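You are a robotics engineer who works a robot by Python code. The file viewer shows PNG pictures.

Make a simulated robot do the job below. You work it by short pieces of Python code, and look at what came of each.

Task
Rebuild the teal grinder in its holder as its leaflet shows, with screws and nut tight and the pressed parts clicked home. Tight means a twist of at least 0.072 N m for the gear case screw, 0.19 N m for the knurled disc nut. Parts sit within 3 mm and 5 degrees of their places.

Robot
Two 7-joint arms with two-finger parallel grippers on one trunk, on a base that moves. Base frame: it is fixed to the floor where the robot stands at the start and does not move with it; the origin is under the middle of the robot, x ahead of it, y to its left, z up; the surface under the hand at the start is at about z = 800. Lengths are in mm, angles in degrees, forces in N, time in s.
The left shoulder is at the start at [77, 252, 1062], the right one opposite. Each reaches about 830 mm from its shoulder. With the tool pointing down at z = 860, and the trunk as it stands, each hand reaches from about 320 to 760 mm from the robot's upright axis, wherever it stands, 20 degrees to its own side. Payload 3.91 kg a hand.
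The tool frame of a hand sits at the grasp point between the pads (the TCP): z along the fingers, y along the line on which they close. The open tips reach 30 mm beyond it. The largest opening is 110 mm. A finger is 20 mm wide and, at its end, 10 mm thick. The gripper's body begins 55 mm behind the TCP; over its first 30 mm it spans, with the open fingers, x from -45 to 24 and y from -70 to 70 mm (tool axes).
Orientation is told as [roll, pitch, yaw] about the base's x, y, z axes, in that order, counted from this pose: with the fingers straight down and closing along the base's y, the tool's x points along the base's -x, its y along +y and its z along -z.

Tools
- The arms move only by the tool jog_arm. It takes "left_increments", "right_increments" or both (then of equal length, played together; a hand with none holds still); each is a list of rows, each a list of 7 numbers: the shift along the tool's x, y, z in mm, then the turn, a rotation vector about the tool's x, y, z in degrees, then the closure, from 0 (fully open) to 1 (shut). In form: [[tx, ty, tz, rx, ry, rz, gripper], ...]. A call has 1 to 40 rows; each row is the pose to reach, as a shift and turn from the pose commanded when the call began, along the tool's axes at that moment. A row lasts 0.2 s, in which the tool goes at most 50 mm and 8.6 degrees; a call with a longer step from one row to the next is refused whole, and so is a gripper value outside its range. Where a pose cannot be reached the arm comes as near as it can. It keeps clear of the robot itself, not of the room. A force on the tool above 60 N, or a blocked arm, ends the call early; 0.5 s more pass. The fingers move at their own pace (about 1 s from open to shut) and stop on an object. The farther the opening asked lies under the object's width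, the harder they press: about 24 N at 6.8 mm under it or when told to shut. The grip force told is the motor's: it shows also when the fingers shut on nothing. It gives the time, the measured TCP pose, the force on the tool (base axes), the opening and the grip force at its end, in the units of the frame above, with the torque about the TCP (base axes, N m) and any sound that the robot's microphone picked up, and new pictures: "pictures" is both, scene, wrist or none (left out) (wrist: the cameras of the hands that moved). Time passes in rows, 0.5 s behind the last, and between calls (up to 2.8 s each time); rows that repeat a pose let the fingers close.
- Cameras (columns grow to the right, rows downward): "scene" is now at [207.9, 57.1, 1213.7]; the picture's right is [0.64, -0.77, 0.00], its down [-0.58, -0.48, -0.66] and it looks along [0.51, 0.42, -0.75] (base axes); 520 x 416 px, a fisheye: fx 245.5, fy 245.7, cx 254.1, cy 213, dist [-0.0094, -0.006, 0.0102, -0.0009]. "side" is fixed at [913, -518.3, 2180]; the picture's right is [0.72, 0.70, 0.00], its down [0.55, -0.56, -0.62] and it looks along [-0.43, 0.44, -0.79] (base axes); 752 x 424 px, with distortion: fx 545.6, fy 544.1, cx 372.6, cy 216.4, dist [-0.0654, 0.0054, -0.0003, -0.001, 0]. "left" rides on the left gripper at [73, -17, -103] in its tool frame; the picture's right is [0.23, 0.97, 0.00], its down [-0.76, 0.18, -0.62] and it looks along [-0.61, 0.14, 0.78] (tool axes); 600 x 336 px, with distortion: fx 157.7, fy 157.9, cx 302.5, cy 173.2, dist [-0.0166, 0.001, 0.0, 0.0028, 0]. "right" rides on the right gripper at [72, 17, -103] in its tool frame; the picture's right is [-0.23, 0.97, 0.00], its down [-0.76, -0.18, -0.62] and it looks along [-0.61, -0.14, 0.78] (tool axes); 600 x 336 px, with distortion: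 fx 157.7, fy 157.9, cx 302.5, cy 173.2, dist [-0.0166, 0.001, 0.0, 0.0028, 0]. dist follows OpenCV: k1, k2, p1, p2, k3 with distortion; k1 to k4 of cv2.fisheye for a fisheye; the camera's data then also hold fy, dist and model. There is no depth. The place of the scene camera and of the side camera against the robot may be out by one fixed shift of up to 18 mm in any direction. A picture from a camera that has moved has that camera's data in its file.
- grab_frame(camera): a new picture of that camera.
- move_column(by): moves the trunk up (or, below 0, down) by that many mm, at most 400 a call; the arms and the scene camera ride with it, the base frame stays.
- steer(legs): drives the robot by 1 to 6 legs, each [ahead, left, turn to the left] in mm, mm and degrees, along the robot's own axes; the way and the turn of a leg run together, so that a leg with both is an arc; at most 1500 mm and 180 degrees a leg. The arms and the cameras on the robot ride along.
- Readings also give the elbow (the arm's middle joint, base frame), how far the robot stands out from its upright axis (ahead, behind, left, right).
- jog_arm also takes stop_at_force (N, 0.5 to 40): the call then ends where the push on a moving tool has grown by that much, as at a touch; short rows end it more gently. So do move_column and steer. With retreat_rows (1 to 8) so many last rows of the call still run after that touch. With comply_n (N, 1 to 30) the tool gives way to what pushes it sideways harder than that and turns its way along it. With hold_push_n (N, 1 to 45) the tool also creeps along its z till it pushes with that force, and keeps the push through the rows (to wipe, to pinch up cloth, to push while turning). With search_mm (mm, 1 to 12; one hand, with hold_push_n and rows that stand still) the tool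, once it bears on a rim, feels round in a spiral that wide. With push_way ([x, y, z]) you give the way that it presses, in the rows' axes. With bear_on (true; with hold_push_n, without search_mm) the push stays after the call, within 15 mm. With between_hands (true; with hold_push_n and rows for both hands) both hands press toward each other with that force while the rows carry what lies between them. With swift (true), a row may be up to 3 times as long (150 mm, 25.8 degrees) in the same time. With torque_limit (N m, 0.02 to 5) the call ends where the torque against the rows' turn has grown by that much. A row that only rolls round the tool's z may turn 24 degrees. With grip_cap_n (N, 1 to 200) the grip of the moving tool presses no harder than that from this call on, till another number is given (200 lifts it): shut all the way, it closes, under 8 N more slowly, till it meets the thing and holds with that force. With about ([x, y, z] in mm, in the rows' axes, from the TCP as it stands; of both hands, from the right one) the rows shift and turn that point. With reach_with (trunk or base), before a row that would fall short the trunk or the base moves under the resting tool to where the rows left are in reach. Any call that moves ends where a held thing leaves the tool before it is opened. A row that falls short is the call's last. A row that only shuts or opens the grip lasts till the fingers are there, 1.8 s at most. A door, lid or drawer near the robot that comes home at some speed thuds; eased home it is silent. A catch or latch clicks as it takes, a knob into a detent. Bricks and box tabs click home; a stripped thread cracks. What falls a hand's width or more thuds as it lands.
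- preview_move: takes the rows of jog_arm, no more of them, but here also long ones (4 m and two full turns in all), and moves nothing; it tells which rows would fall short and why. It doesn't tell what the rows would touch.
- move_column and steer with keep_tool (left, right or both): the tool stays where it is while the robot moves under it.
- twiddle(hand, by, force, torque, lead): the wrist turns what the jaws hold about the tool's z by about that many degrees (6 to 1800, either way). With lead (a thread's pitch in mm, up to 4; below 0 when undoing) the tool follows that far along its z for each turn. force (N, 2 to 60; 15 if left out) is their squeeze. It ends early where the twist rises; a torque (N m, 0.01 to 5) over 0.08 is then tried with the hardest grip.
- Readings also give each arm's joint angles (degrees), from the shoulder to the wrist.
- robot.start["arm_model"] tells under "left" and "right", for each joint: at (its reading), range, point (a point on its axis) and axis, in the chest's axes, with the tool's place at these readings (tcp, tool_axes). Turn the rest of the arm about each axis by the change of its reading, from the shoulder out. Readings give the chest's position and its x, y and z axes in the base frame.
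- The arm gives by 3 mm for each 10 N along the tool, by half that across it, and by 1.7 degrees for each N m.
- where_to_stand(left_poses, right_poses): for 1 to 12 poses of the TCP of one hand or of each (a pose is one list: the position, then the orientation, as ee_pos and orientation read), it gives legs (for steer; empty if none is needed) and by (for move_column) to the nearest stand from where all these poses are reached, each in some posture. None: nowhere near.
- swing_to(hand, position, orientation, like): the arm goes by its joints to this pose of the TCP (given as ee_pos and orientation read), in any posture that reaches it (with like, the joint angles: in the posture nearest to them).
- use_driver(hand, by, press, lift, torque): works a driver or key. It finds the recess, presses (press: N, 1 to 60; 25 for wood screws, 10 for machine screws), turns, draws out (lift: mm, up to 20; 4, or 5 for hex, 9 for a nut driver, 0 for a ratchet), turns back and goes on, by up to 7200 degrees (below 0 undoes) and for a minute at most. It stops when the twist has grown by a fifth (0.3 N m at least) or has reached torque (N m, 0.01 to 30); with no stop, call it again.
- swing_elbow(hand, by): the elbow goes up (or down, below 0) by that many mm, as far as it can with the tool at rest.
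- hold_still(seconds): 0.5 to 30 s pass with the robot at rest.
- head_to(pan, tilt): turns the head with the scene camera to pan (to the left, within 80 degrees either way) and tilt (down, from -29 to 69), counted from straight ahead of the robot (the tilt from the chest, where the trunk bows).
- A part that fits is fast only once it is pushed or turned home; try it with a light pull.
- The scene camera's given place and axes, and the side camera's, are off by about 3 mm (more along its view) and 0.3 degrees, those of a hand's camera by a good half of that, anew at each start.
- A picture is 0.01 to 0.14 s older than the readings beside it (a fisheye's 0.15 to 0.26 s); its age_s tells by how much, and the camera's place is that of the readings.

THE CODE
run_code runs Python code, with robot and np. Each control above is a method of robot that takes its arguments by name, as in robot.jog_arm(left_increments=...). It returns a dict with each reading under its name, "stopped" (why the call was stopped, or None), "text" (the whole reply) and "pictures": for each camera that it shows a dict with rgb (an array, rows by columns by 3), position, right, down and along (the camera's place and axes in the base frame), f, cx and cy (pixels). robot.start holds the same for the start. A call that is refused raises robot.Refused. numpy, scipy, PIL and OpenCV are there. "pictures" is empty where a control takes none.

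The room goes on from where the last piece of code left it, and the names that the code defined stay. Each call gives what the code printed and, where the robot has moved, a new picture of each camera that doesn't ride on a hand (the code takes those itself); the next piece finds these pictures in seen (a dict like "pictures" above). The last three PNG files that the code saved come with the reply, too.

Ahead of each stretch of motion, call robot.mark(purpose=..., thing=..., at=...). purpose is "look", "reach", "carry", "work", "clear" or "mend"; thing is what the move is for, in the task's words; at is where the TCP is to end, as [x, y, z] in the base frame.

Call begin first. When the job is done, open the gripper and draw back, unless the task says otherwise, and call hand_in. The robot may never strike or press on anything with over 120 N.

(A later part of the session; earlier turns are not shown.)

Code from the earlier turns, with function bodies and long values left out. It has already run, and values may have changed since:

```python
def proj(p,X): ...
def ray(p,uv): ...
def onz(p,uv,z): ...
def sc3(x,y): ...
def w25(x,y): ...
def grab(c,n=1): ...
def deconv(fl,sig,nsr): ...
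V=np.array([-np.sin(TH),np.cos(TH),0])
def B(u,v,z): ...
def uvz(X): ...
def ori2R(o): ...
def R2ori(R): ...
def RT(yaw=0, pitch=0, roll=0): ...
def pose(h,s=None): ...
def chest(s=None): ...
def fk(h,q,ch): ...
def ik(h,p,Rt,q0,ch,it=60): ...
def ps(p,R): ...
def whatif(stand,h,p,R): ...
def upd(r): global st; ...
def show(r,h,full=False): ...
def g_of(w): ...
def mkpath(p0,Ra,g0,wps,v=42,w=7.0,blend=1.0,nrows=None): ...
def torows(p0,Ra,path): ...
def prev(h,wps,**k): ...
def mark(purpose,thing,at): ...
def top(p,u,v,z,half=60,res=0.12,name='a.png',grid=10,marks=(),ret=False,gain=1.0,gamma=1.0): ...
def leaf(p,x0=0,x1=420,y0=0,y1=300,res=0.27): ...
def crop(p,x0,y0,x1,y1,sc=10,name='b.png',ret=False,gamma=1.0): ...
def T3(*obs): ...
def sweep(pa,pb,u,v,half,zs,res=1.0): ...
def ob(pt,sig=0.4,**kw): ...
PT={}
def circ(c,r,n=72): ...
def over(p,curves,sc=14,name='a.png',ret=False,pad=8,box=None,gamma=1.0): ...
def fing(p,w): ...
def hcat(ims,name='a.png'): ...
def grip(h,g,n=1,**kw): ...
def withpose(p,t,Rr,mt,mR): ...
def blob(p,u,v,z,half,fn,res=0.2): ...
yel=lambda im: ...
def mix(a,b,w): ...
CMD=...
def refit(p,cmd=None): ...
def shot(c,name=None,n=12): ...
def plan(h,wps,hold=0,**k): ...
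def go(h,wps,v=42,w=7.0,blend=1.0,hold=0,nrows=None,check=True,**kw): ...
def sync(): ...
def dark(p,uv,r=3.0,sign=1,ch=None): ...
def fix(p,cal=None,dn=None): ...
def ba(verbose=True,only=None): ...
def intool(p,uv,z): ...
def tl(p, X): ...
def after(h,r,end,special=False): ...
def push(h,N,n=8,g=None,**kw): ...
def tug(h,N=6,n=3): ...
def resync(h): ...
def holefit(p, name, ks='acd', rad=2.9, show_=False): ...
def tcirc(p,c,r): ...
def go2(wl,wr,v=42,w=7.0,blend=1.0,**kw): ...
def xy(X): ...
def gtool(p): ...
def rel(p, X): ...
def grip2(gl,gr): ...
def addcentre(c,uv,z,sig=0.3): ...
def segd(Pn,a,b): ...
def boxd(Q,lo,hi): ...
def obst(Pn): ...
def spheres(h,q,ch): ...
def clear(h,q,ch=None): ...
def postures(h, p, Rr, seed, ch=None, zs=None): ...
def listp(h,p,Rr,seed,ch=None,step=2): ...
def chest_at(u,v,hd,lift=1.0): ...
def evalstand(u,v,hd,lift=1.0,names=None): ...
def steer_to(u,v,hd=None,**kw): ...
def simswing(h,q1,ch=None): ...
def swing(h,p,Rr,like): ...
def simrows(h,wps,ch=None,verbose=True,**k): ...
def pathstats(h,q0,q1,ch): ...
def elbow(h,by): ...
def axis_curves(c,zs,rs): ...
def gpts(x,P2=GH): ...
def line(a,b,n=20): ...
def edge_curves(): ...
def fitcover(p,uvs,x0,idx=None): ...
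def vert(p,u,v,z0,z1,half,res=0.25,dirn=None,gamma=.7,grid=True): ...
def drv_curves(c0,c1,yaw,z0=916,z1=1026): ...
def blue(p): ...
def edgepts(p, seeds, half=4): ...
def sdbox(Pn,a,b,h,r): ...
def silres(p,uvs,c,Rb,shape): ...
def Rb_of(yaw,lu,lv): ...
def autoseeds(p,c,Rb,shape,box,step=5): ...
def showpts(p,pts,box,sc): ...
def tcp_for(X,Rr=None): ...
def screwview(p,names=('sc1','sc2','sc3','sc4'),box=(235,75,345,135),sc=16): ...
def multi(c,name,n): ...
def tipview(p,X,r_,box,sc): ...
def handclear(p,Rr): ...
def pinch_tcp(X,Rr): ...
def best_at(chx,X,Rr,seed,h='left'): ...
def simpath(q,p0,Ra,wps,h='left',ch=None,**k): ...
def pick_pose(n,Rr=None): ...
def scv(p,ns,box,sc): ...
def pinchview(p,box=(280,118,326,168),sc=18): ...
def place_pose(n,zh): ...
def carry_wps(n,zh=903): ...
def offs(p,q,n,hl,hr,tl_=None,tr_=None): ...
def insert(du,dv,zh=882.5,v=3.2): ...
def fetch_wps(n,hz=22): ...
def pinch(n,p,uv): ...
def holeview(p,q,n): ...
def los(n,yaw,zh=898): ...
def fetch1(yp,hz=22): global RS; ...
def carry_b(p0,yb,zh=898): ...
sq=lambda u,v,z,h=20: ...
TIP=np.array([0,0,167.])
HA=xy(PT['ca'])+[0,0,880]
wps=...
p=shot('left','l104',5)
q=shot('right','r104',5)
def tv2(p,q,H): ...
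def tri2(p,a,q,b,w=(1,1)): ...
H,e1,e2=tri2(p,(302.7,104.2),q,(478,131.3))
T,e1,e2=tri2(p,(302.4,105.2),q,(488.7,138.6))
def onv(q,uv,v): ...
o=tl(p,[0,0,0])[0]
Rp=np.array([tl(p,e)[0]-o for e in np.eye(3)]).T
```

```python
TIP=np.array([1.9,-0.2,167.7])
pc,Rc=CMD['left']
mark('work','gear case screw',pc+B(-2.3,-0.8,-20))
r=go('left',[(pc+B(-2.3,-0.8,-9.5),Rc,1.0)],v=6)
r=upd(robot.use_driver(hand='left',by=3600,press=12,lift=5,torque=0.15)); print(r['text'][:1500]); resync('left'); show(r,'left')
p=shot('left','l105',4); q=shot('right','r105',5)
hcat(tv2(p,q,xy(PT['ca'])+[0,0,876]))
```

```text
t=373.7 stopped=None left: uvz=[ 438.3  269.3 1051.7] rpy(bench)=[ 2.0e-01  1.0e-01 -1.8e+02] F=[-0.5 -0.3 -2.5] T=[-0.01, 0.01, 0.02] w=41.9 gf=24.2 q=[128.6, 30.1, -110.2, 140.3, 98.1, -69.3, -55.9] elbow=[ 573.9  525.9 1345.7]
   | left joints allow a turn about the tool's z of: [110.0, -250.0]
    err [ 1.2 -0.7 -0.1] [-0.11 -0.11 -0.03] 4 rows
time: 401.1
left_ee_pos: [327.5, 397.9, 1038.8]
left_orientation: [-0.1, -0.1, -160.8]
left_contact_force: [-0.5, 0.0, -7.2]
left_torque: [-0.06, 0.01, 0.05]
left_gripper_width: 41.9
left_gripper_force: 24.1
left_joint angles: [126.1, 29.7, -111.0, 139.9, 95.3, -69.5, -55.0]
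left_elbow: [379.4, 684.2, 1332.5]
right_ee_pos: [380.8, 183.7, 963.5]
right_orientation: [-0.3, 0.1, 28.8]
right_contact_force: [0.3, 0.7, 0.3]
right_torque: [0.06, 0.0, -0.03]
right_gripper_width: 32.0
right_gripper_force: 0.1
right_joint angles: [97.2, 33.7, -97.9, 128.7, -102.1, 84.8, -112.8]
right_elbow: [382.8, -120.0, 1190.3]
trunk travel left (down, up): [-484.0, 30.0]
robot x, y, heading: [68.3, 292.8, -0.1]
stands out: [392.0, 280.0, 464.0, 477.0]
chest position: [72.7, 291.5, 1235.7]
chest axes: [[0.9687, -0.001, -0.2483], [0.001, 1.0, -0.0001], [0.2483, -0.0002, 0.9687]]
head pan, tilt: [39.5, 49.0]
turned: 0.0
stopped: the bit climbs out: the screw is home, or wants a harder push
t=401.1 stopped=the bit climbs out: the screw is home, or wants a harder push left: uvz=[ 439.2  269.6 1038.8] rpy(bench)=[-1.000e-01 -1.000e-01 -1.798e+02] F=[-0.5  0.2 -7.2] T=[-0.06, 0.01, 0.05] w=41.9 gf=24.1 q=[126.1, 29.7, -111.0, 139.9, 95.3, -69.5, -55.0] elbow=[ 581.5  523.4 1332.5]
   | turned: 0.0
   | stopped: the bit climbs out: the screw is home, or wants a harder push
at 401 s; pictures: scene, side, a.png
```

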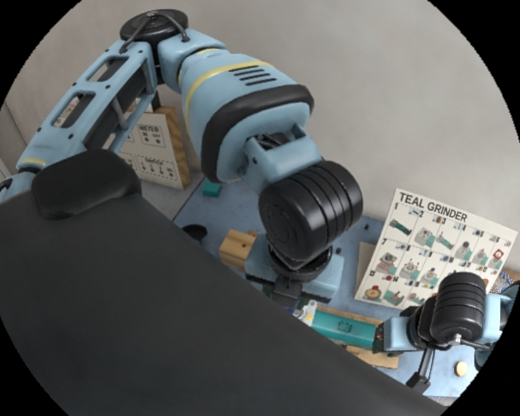

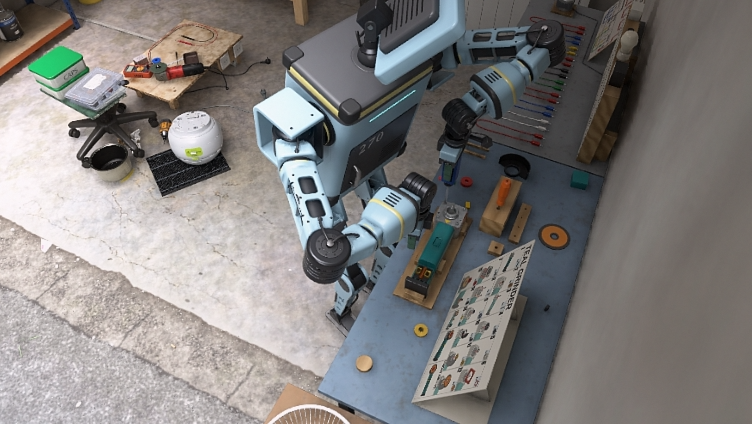

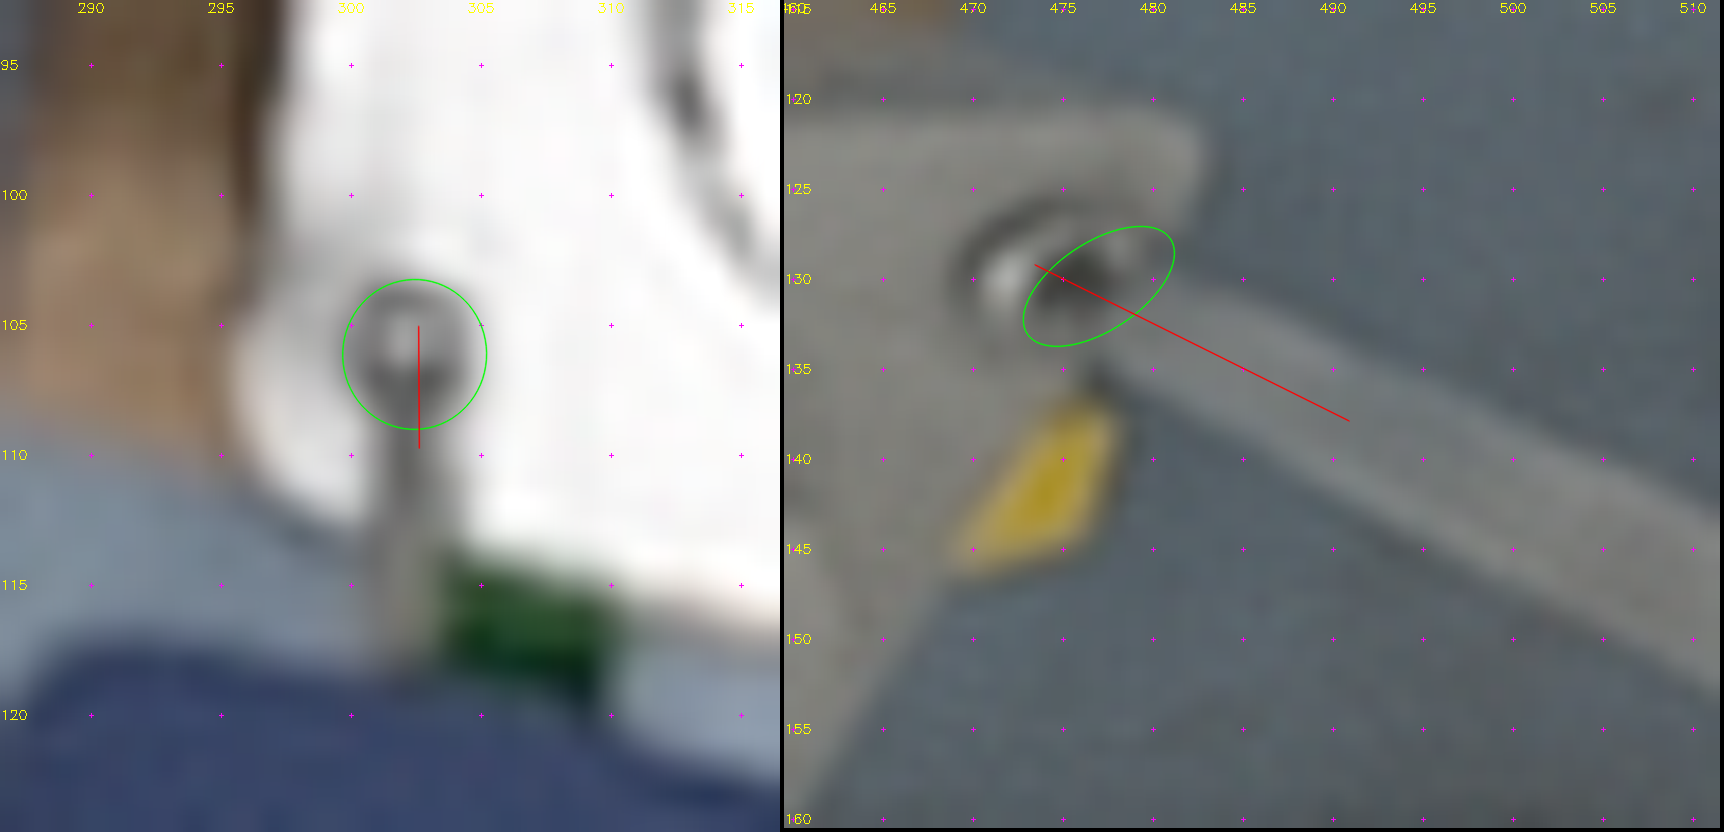

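```python
for i in range(5):
    g=robot.grab_frame(camera='left'); print({k:g[k] for k in g if k in('time','left_torque','left_contact_force')})
print(uvz(onv(q,(475.8,130.3),270.0)))
```

```text
{}
{}
{}
{}
{}
[439.6 270.  874.8]
at 401 s; pictures: none, as the robot has not moved
```

```python
rows=[[0,0,0,0,0,0.4*(i+1),1.0] for i in range(14)]
r=upd(robot.jog_arm(left_increments=rows,hold_push_n=12,torque_limit=0.1)); resync('left'); show(r,'left'); print(r['text'][:700])
```

```text
t=402.2 stopped=stopped in row 4 (left hand): the torque grew by the amount asked; the commanded pose is now the measured one left: uvz=[ 439.9  268.1 1038.8] rpy(bench)=[  -0.4   -0.2 -180.3] F=[-2.   0.7  1.9] T=[-0.06, 0.04, 0.04] w=41.9 gf=24.5 q=[126.1, 29.5, -110.7, 139.6, 95.7, -69.9, -55.5] elbow=[ 581.   518.5 1334.9]
   | left joints allow a turn about the tool's z of: [110.0, -230.0]
   | stopped in row 4 (left hand): the torque grew by the amount asked; the commanded pose is now the measured one
time: 402.2
left_ee_pos: [328.7, 396.7, 1038.8]
left_orientation: [-0.4, -0.2, -161.3]
left_contact_force: [-2.1, 0.0, 1.9]
left_torque: [-0.06, 0.04, 0.04]
left_gripper_width: 41.9
left_gripper_force: 24.5
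left_joint angles: [126.1, 29.5, -110.7, 139.6, 95.7, -69.9, -55.5]
left_elbow: [380.5, 679.4, 1334.9]
right_ee_pos: [380.6, 183.7, 962.9]
right_orientation: [-0.2, 0.2, 28.8]
right_contact_force: [0.0, -0.2, -0.5]
right_torque: [0.03, 0.0, -0.02]
right_gripper_width: 32.0
right_gripper_force: 0.0
right_joint angles: [97.2, 33.7, -97.9, 128.6, -102.1, 84.8, -112.8]
right_elbow: [384.1, -121.4, 1190.7]
left joints allow a turn about the tool's z of: [110.0, -230.0]
trunk travel left (down,
at 402 s; pictures: scene, side
```

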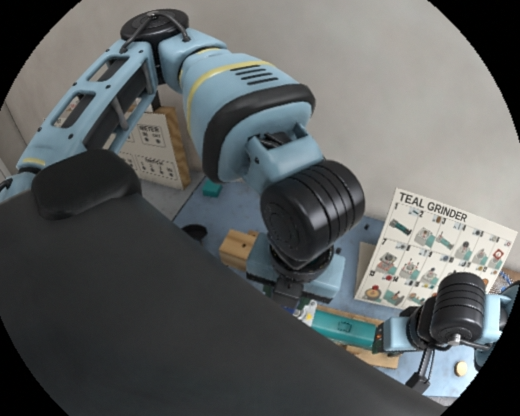

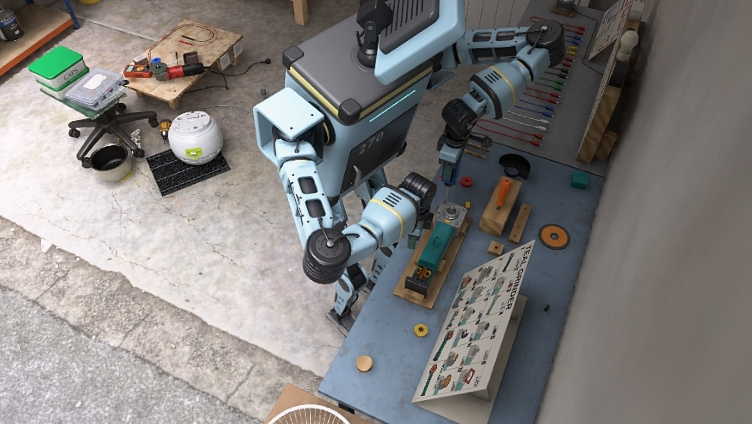

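```python
TIP=np.array([1.9,-0.2,165.5]); RD=RT(-180)
def to_screw(n,via=None,hz=887):
    pc,Rc=CMD['left']; t=tcp_for(xy(PT[n])+[0,0,hz]); w=[(pc+[0,0,12],Rc,1.0),(xy(pc)+[0,0,898+TIP[2]],RD,1.0)]
    if via is not None: w.append((tcp_for(B(via[0],via[1],900)),RD,1.0))
    w+=[(t+[0,0,11],RD,1.0),(t,RD,1.0)]
    mark('reach','gear case screw',t-[0,0,10]); return go('left',w,v=22)
r=to_screw('cc',(490,259))
p=shot('left','l106',5); q=shot('right','r106',5)
hcat(tv2(p,q,xy(PT['cc'])+[0,0,878.5]))
```

```text
t=404.7 stopped=None left: uvz=[ 500.   209.4 1051.6] rpy(bench)=[ 1.000e-01  1.000e-01 -1.797e+02] F=[ 0.1 -0.3 -3.1] T=[0.01, 0.03, 0.02] w=41.9 gf=23.7 q=[124.4, 24.8, -108.4, 122.6, 100.5, -72.4, -67.4] elbow=[ 584.7  489.7 1326.6]
   | left joints allow a turn about the tool's z of: [100.0, -270.0]
    err [ 0.6  1.1 -0.9] [-0.06 -0.13  0.3 ] 9 rows
at 405 s; pictures: scene, side, a.png
```

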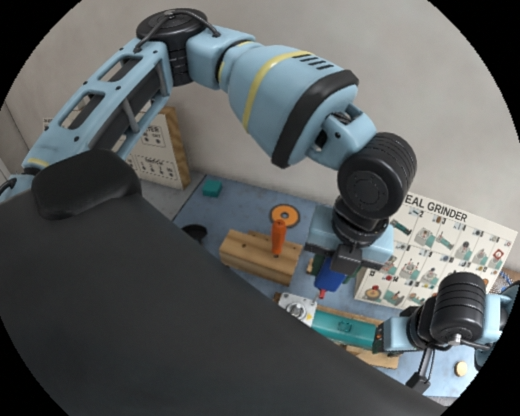

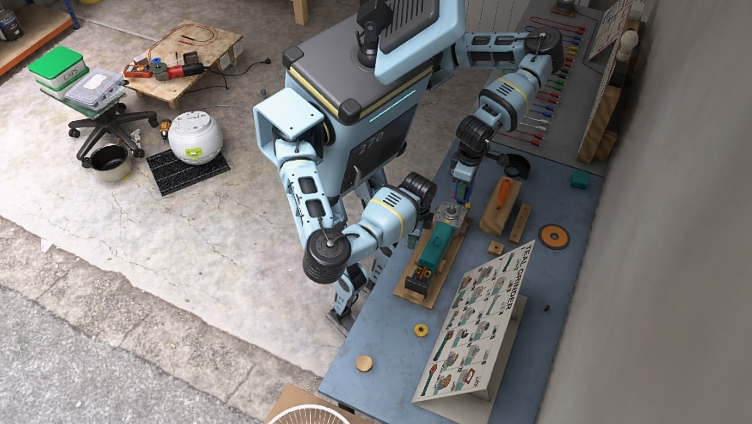

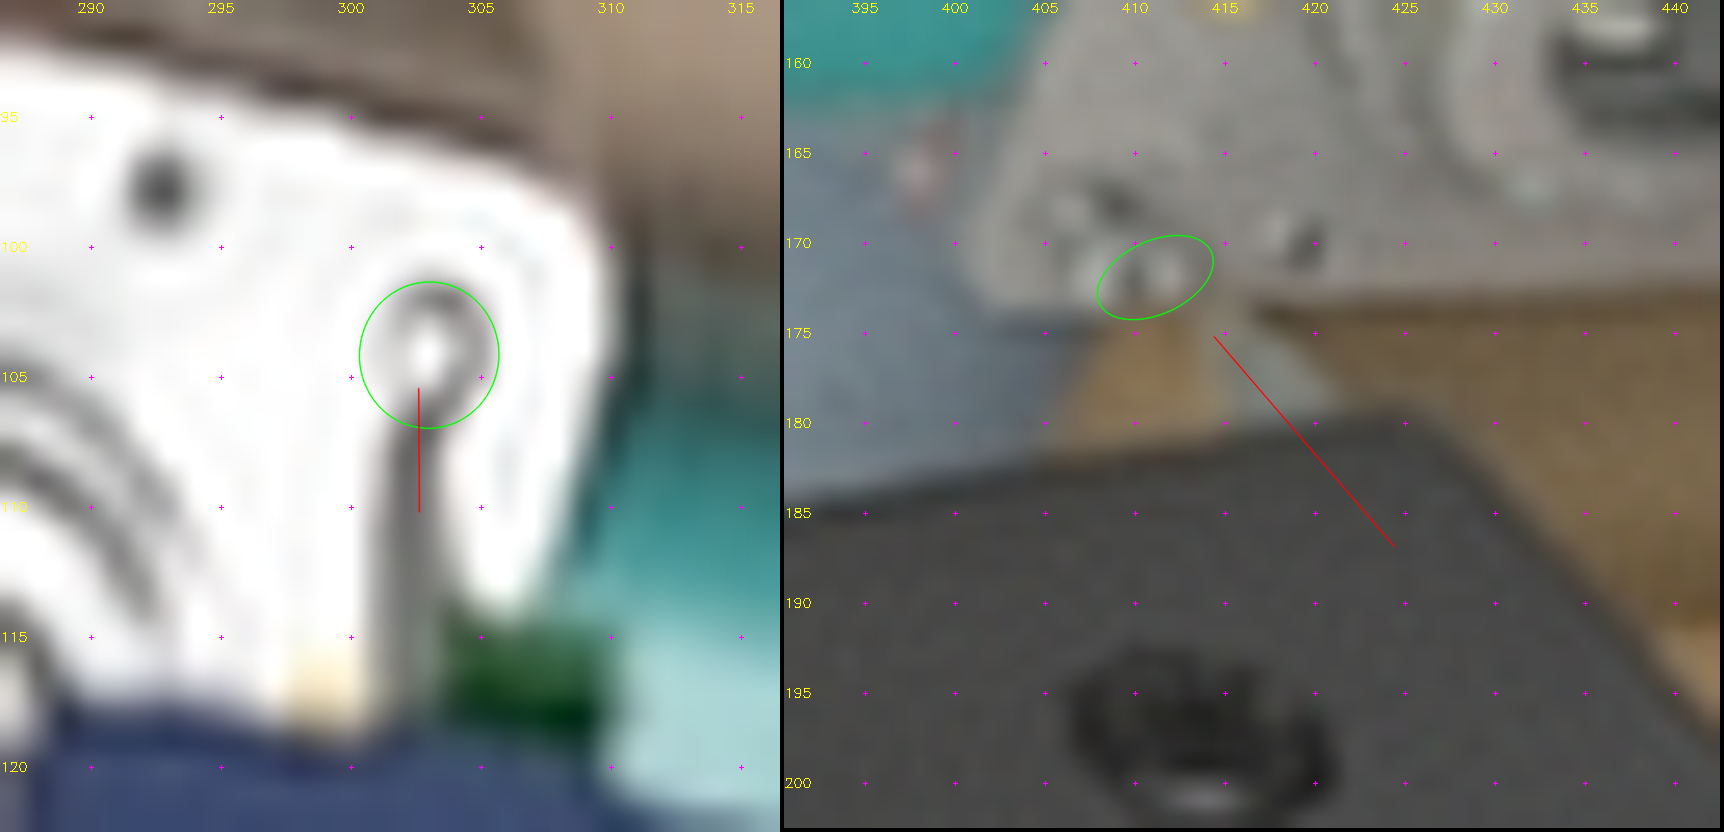

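```python
def aim(p,q,hl,hr,col,br,row=105.6):
    # head in both pictures; bit: column in the left picture at the tip, and a point on its axis in the right one
    H,e1,e2=tri2(p,hl,q,hr); T0=tl(p,TIP)[0]
    def plane(pp,uv):
        d=np.asarray(ray(pp,uv)).ravel(); n=np.cross(d,[0,0,1]); n/=np.linalg.norm(n); return n,n@pp['position']
    n1,c1=plane(p,(col,row)); n2,c2=plane(q,br); T=np.linalg.solve(np.array([n1[:2],n2[:2]]),[c1,c2]); T=np.r_[T,T0[2]]
    print('head',uvz(H),e1,e2,'bit',uvz(T),'model tip',uvz(T0),'offset',uvz(H-T),'by model',uvz(onz(p,hl,878.5)-T0))
aim(p,q,(303.0,104.1),(410,171.7),302.4,(417.3,178))
```

```text
head [501.5 208.  877.4] [ 0.3 -0.1] [ 0.4 -0.2] bit [500.8 209.4 886.3] model tip [501.3 209.2 886.3] offset [ 0.7 -1.4 -9. ] by model [ 0.1 -0.7 -7.8]
at 405 s; pictures: none, as the robot has not moved
```

```python
def set_bit(du,dv):
    pc,Rc=CMD['left']; a=pc+B(du,dv,0); zt=(pc+Rc@TIP)[2]
    mark('work','gear case screw',a-[0,0,zt-873.5])
    r=go('left',[(a-[0,0,zt-882],Rc,1.0),(a-[0,0,zt-872],Rc,1.0)],v=2.2,stop_at_force=3,blend=0)
    print('tip z',uvz(pose('left')[0]+pose('left')[1]@TIP))
set_bit(0.4,-1.0)
p=shot('left','l107',4); q=shot('right','r107',5)
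hcat(tv2(p,q,xy(PT['cc'])+[0,0,878.5]))
```

```text
t=406.6 stopped=stopped in row 7 (left hand): the force on the tool changed by as much as was asked; the commanded pose now lies on the row's line, as far along as the tool got left: uvz=[ 500.9  208.  1043.7] rpy(bench)=[ 2.000e-01  1.000e-01 -1.797e+02] F=[ 0.   0.  -3.2] T=[-0.07, 0.01, -0.01] w=41.9 gf=23.6 q=[123.3, 24.5, -108.9, 122.4, 99.1, -71.8, -67.1] elbow=[ 585.8  490.9 1322.7]
   | left joints allow a turn about the tool's z of: [100.0, -270.0]
   | stopped in row 7 (left hand): the force on the tool changed by as much as was asked; the commanded pose now lies on the row's line, as far along as the tool got
    err [1.1 0.7 6.2] [-0.16 -0.16  0.3 ] 9 rows
tip z [503.1 207.6 878.2]
at 407 s; pictures: scene, side, a.png
```

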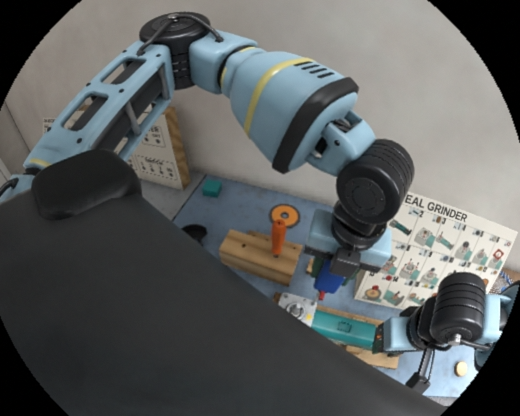

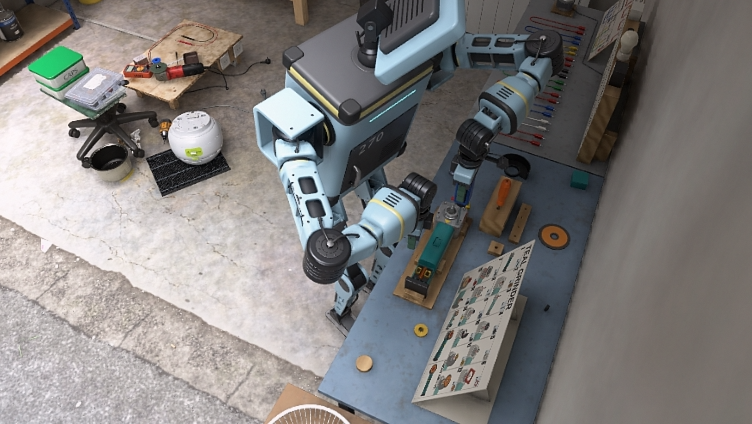

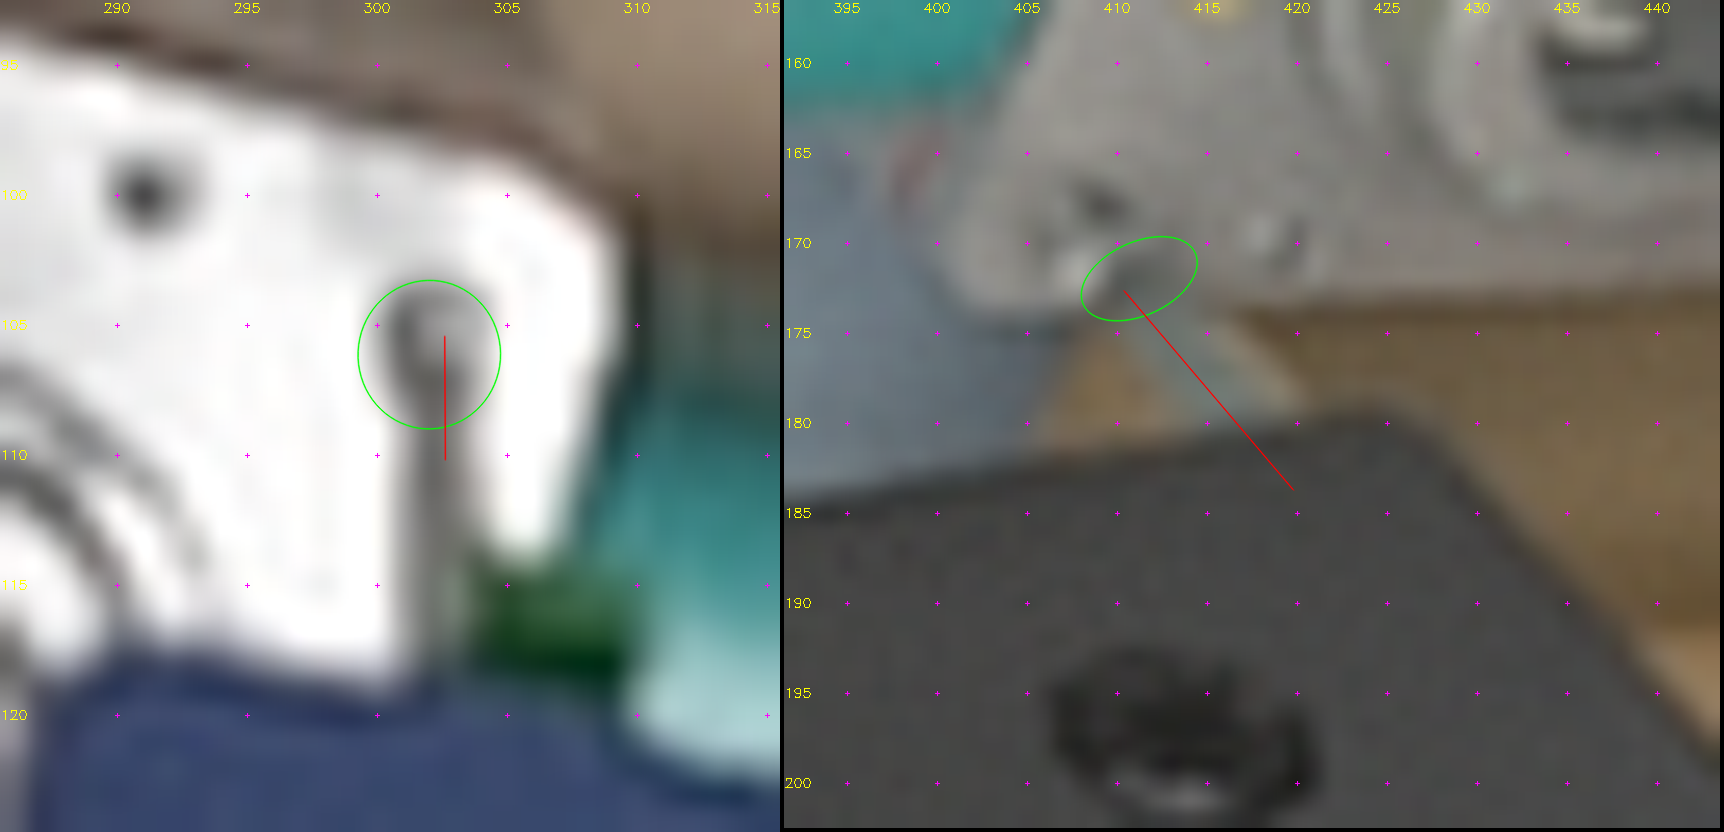

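```python
def drive(N=12,tq=0.11,n=35):
    rows=[[0,0,0,0,0,0.2*(i+1),1.0] for i in range(n)]
    r=upd(robot.jog_arm(left_increments=rows,hold_push_n=N,torque_limit=tq)); resync('left'); show(r,'left')
    print([l for l in r['text'].split('\n') if 'sound' in l or 'hear' in l],'tip',uvz(pose('left')[0]+pose('left')[1]@TIP))
drive()
p=shot('left','l108',4); q=shot('right','r108',5)
hcat(tv2(p,q,xy(PT['cc'])+[0,0,876]))
```

```text
t=412.3 stopped=stopped in row 26 (left hand): the torque grew by the amount asked; the commanded pose is now the measured one left: uvz=[ 500.7  208.4 1037.5] rpy(bench)=[ 2.000e-01  1.000e-01 -1.841e+02] F=[ 0.6 -0.6 -3.8] T=[-0.02, 0.0, 0.03] w=41.9 gf=24.4 q=[122.4, 24.6, -108.9, 122.4, 98.1, -71.9, -71.1] elbow=[ 586.9  491.1 1317.9]
   | left joints allow a turn about the tool's z of: [100.0, -270.0]
   | stopped in row 26 (left hand): the torque grew by the amount asked; the commanded pose is now the measured one
[] tip [502.9 207.9 872. ]
at 412 s; pictures: scene, side, a.png
```

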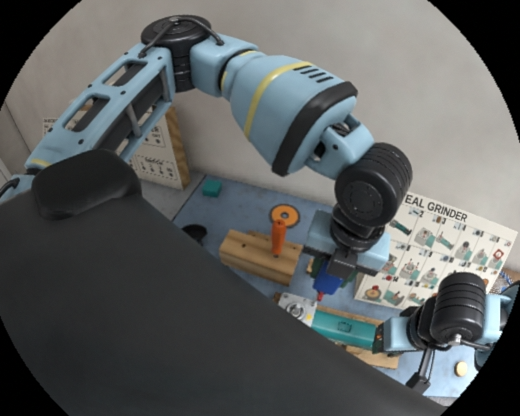

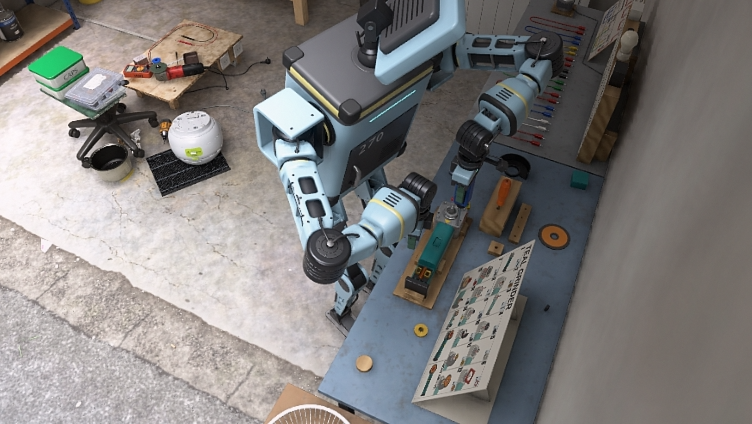

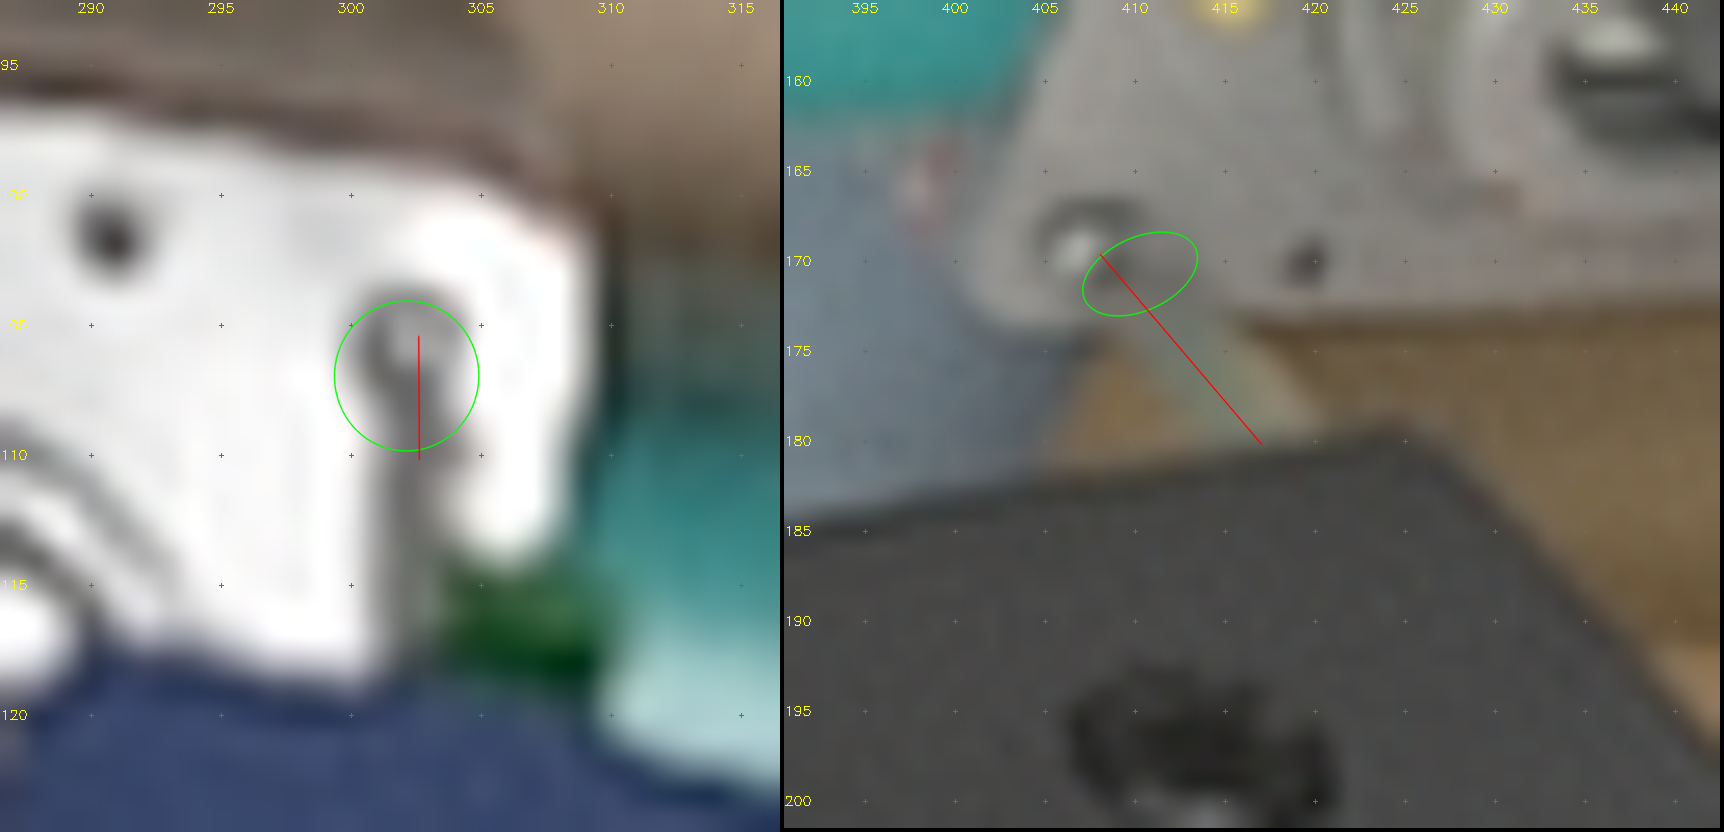

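```python
r=to_screw('cb')
p=shot('left','l109',5); q=shot('right','r109',5)
hcat(tv2(p,q,xy(PT['cb'])+[0,0,878.5]))
```

```text
t=414.1 stopped=None left: uvz=[ 498.3  268.3 1051.8] rpy(bench)=[-1.000e-01  2.000e-01 -1.802e+02] F=[-0.8  0.3 -2.8] T=[0.0, 0.05, 0.01] w=41.9 gf=23.8 q=[126.4, 35.4, -109.7, 131.9, 98.8, -73.6, -69.1] elbow=[ 573.7  556.7 1322.7]
   | left joints allow a turn about the tool's z of: [100.0, -260.0]
    err [-0.5 -1.6 -0.7] [ 0.16 -0.16 -0.2 ] 7 rows
at 414 s; pictures: scene, side, a.png
```

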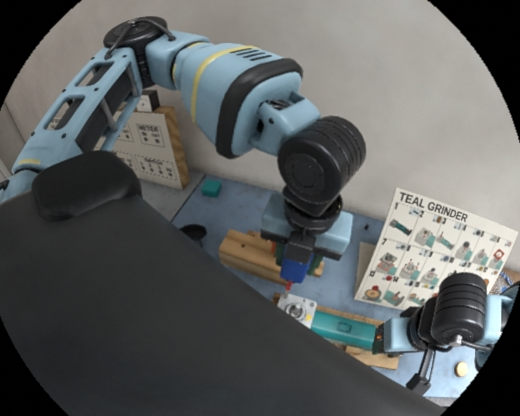

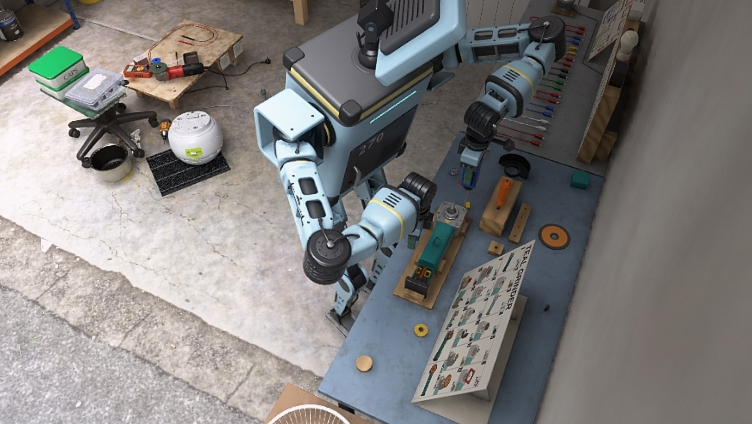

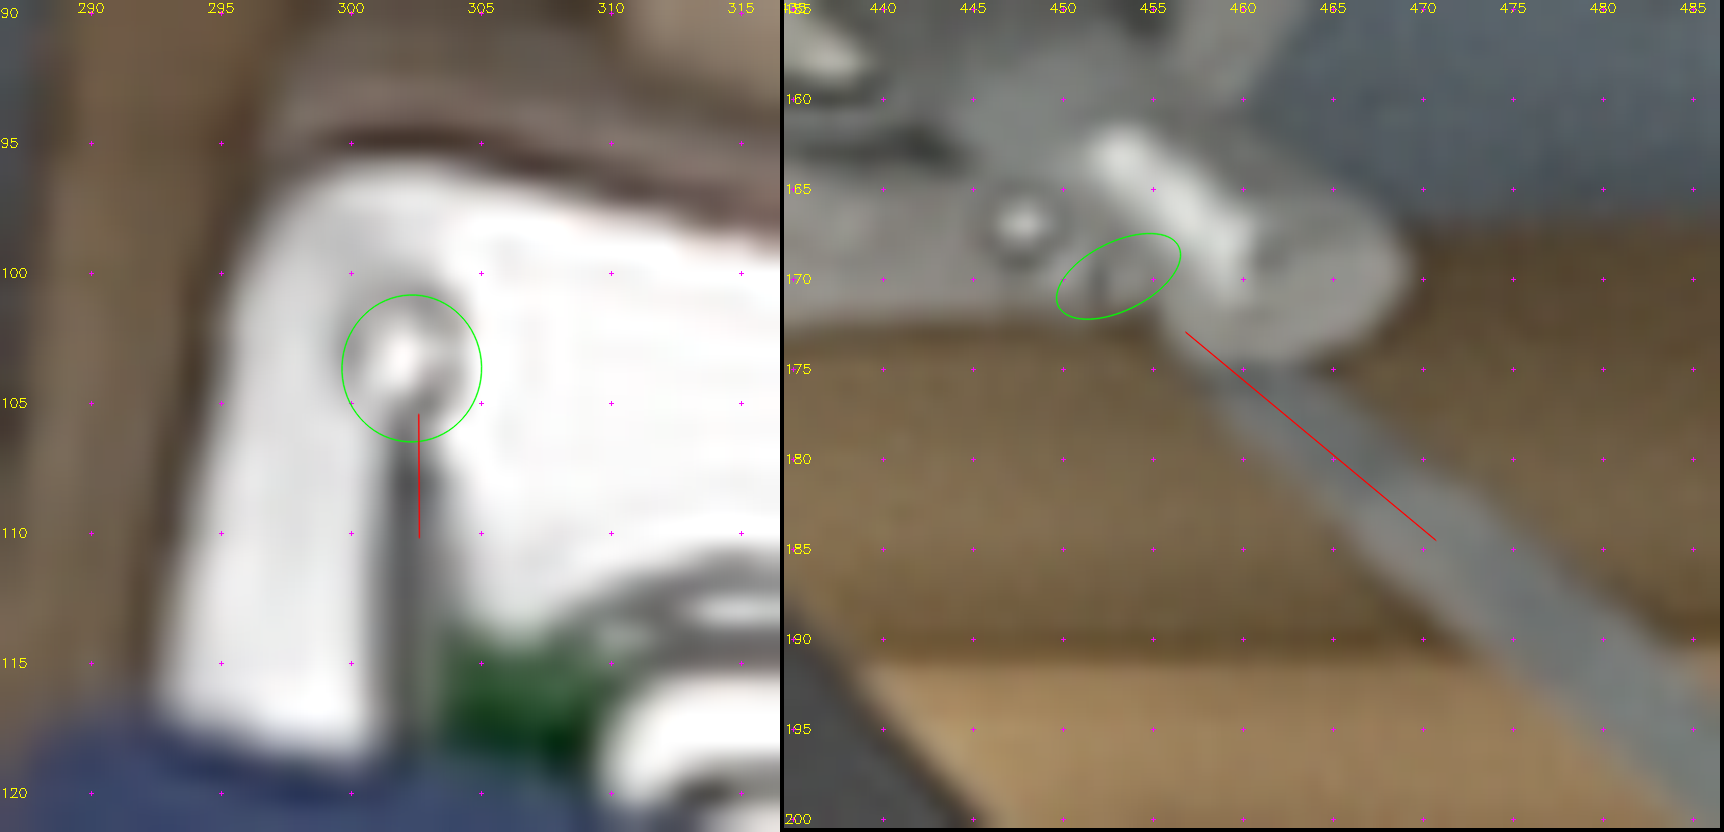

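```python
aim(p,q,(302.0,103.1),(451.8,170),302.4,(464.5,179.3))
```

```text
head [501.6 270.3 877.2] [ 0.3 -0.2] [ 0.5 -0.2] bit [500.4 269.9 886.5] model tip [500.2 269.5 886.5] offset [ 1.2  0.5 -9.3] by model [ 1.3  1.3 -8. ]
at 414 s; pictures: none, as the robot has not moved
```

```python
set_bit(1.2,0.7)
p=shot('left','l110',4); q=shot('right','r110',5)
hcat(tv2(p,q,xy(PT['cb'])+[0,0,878.5]))
```

```text
t=416.0 stopped=stopped in row 7 (left hand): the force on the tool changed by as much as was asked; the commanded pose now lies on the row's line, as far along as the tool got left: uvz=[ 500.5  268.7 1043. ] rpy(bench)=[-1.000e-01  2.000e-01 -1.802e+02] F=[ 0.7 -0.  -1.9] T=[-0.01, -0.04, 0.02] w=41.9 gf=24.2 q=[125.2, 35.5, -110.5, 131.7, 97.1, -73.1, -69.1] elbow=[ 580.7  555.9 1318.9]
   | left joints allow a turn about the tool's z of: [100.0, -260.0]
   | stopped in row 7 (left hand): the force on the tool changed by as much as was asked; the commanded pose now lies on the row's line, as far along as the tool got
    err [ 0.7 -1.4  5.5] [ 0.11 -0.11 -0.14] 9 rows
tip z [503.  269.2 877.5]
at 416 s; pictures: scene, side, a.png
```

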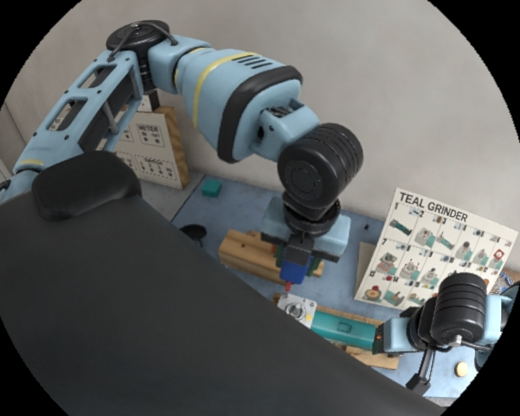

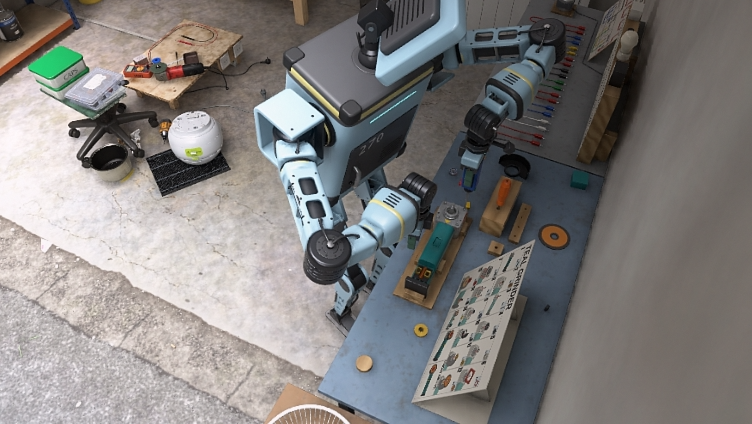

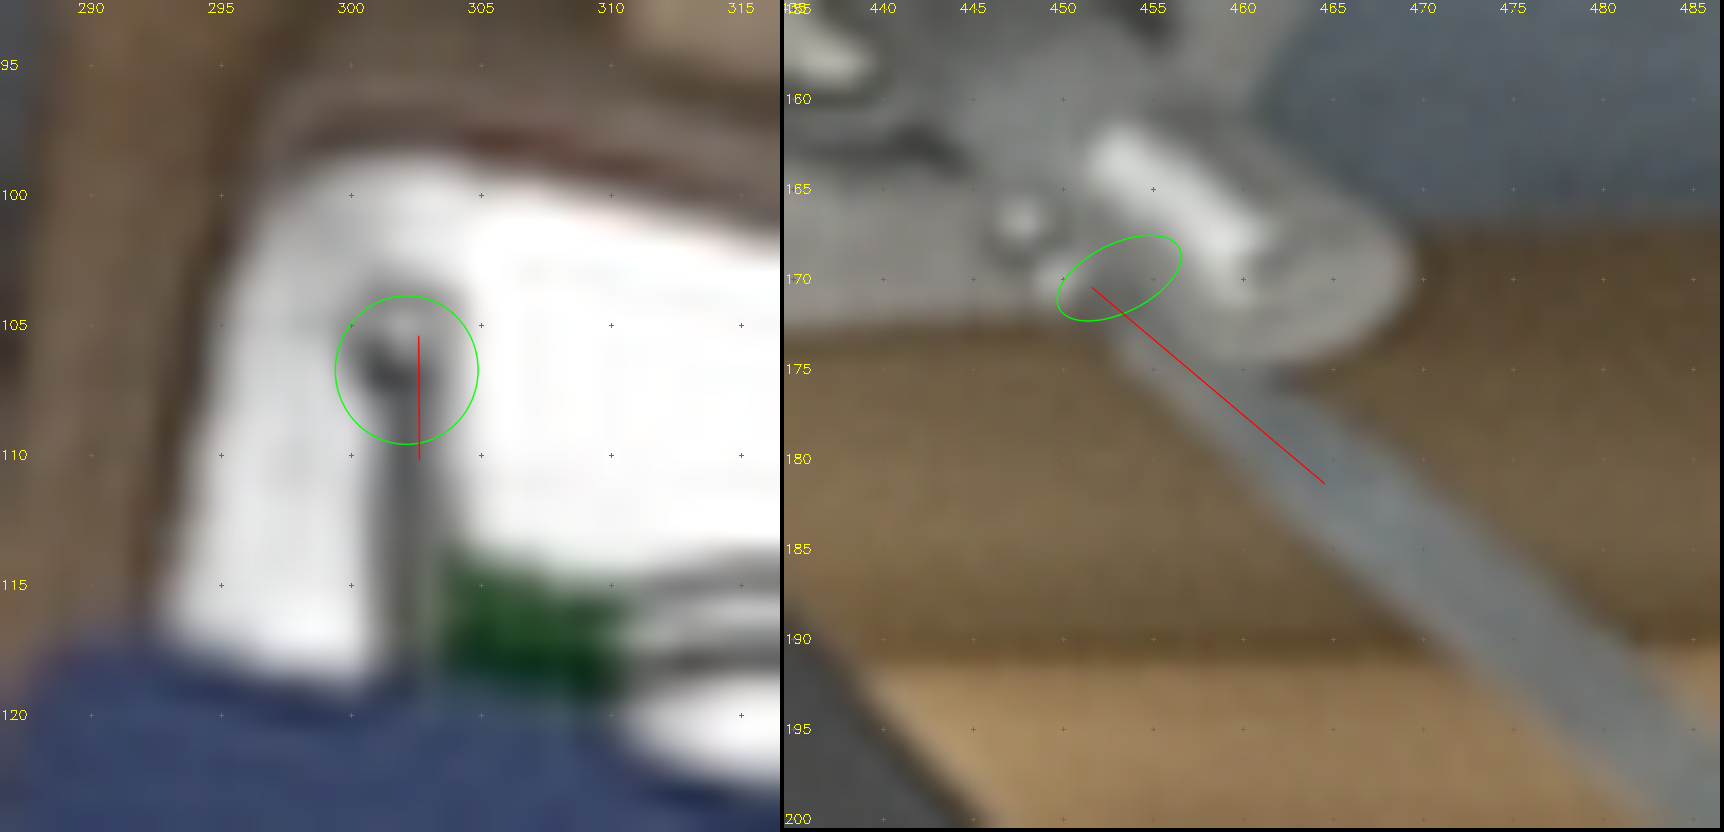

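```python
drive(n=40)
p=shot('left','l111',4); q=shot('right','r111',5)
hcat(tv2(p,q,xy(PT['cb'])+[0,0,876]))
```

```text
t=421.6 stopped=stopped in row 26 (left hand): the torque grew by the amount asked; the commanded pose is now the measured one left: uvz=[ 500.4  270.6 1037.8] rpy(bench)=[   0.4    0.  -184.7] F=[ 0.6 -0.5 -4.5] T=[-0.02, 0.02, 0.09] w=41.9 gf=23.8 q=[124.2, 36.1, -110.4, 131.9, 96.0, -72.9, -73.4] elbow=[ 579.1  555.1 1314.5]
   | left joints allow a turn about the tool's z of: [100.0, -260.0]
   | stopped in row 26 (left hand): the torque grew by the amount asked; the commanded pose is now the measured one
[] tip [502.2 269.5 872.3]
at 422 s; pictures: scene, side, a.png
```

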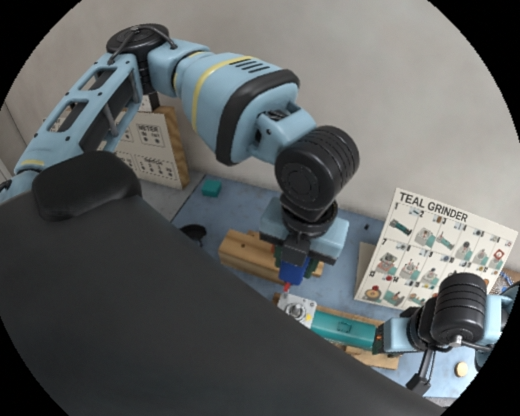

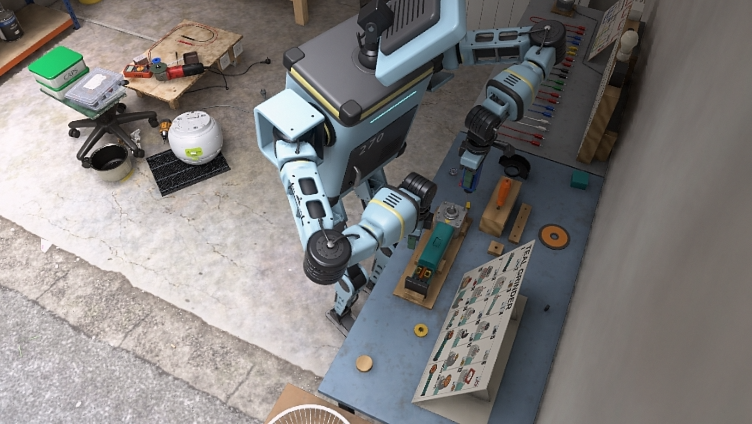

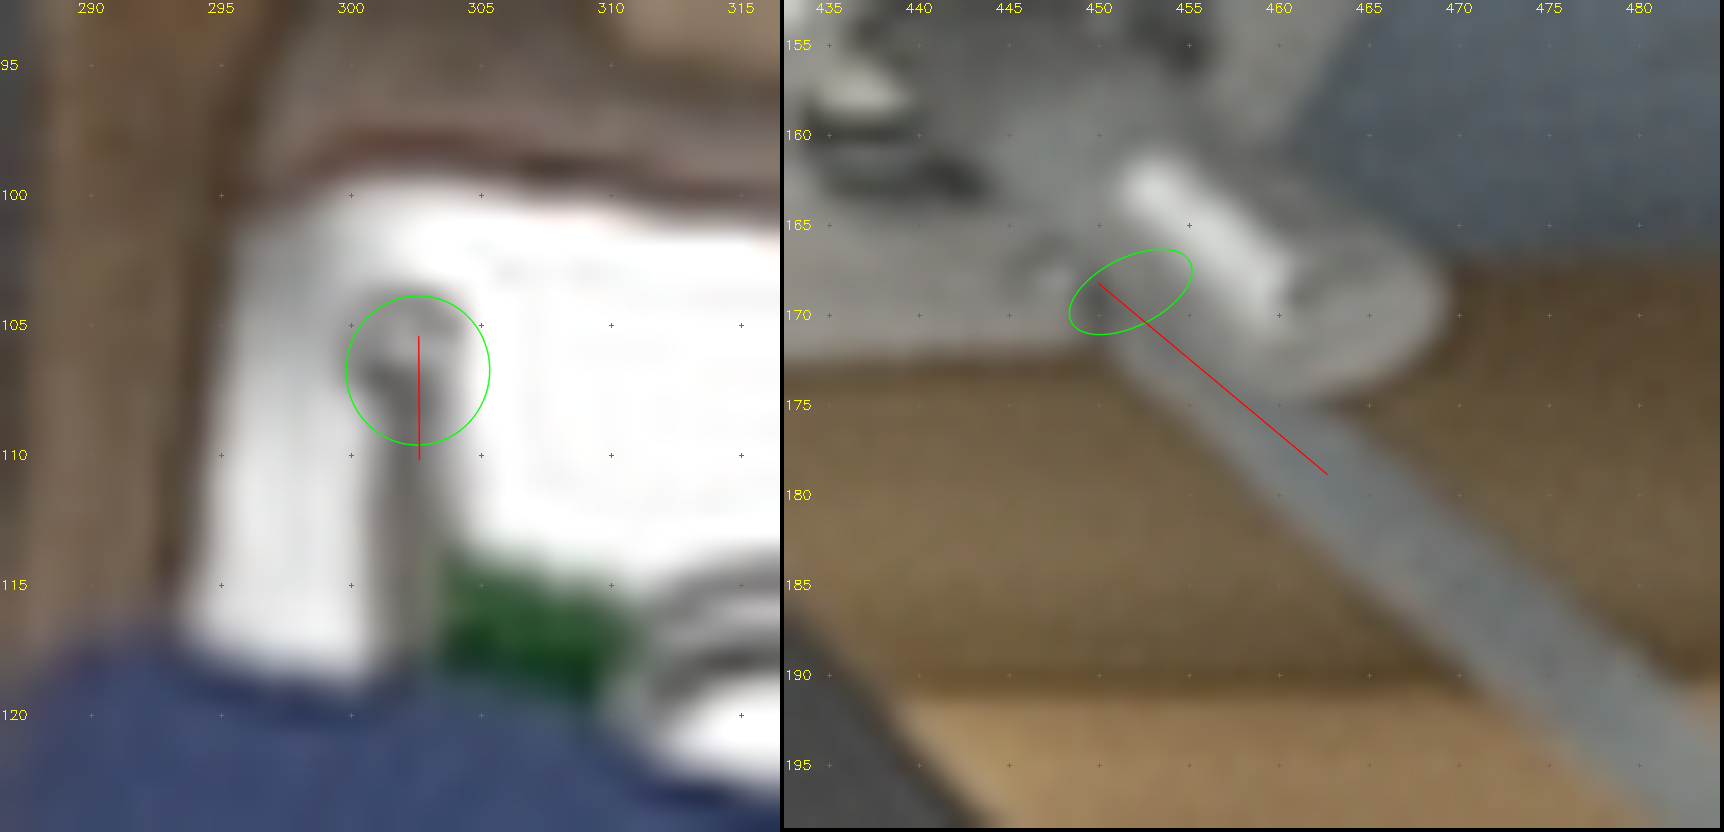

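```python
r=to_screw('cd',(450,259))
p=shot('left','l112',5); q=shot('right','r112',5)
hcat(tv2(p,q,xy(PT['cd'])+[0,0,878.5]))
```

```text
t=423.8 stopped=None left: uvz=[ 439.   207.4 1049.7] rpy(bench)=[ 0.000e+00 -1.000e-01 -1.802e+02] F=[ 0.7 -0.8 -3. ] T=[-0.01, 0.0, 0.02] w=41.9 gf=24.6 q=[125.2, 20.0, -105.2, 130.3, 99.8, -71.9, -55.0] elbow=[ 584.   466.4 1333.4]
   | left joints allow a turn about the tool's z of: [110.0, -250.0]
    err [ 1.4 -0.7 -2.8] [-0.03  0.09 -0.2 ] 9 rows
at 424 s; pictures: scene, side, a.png
```

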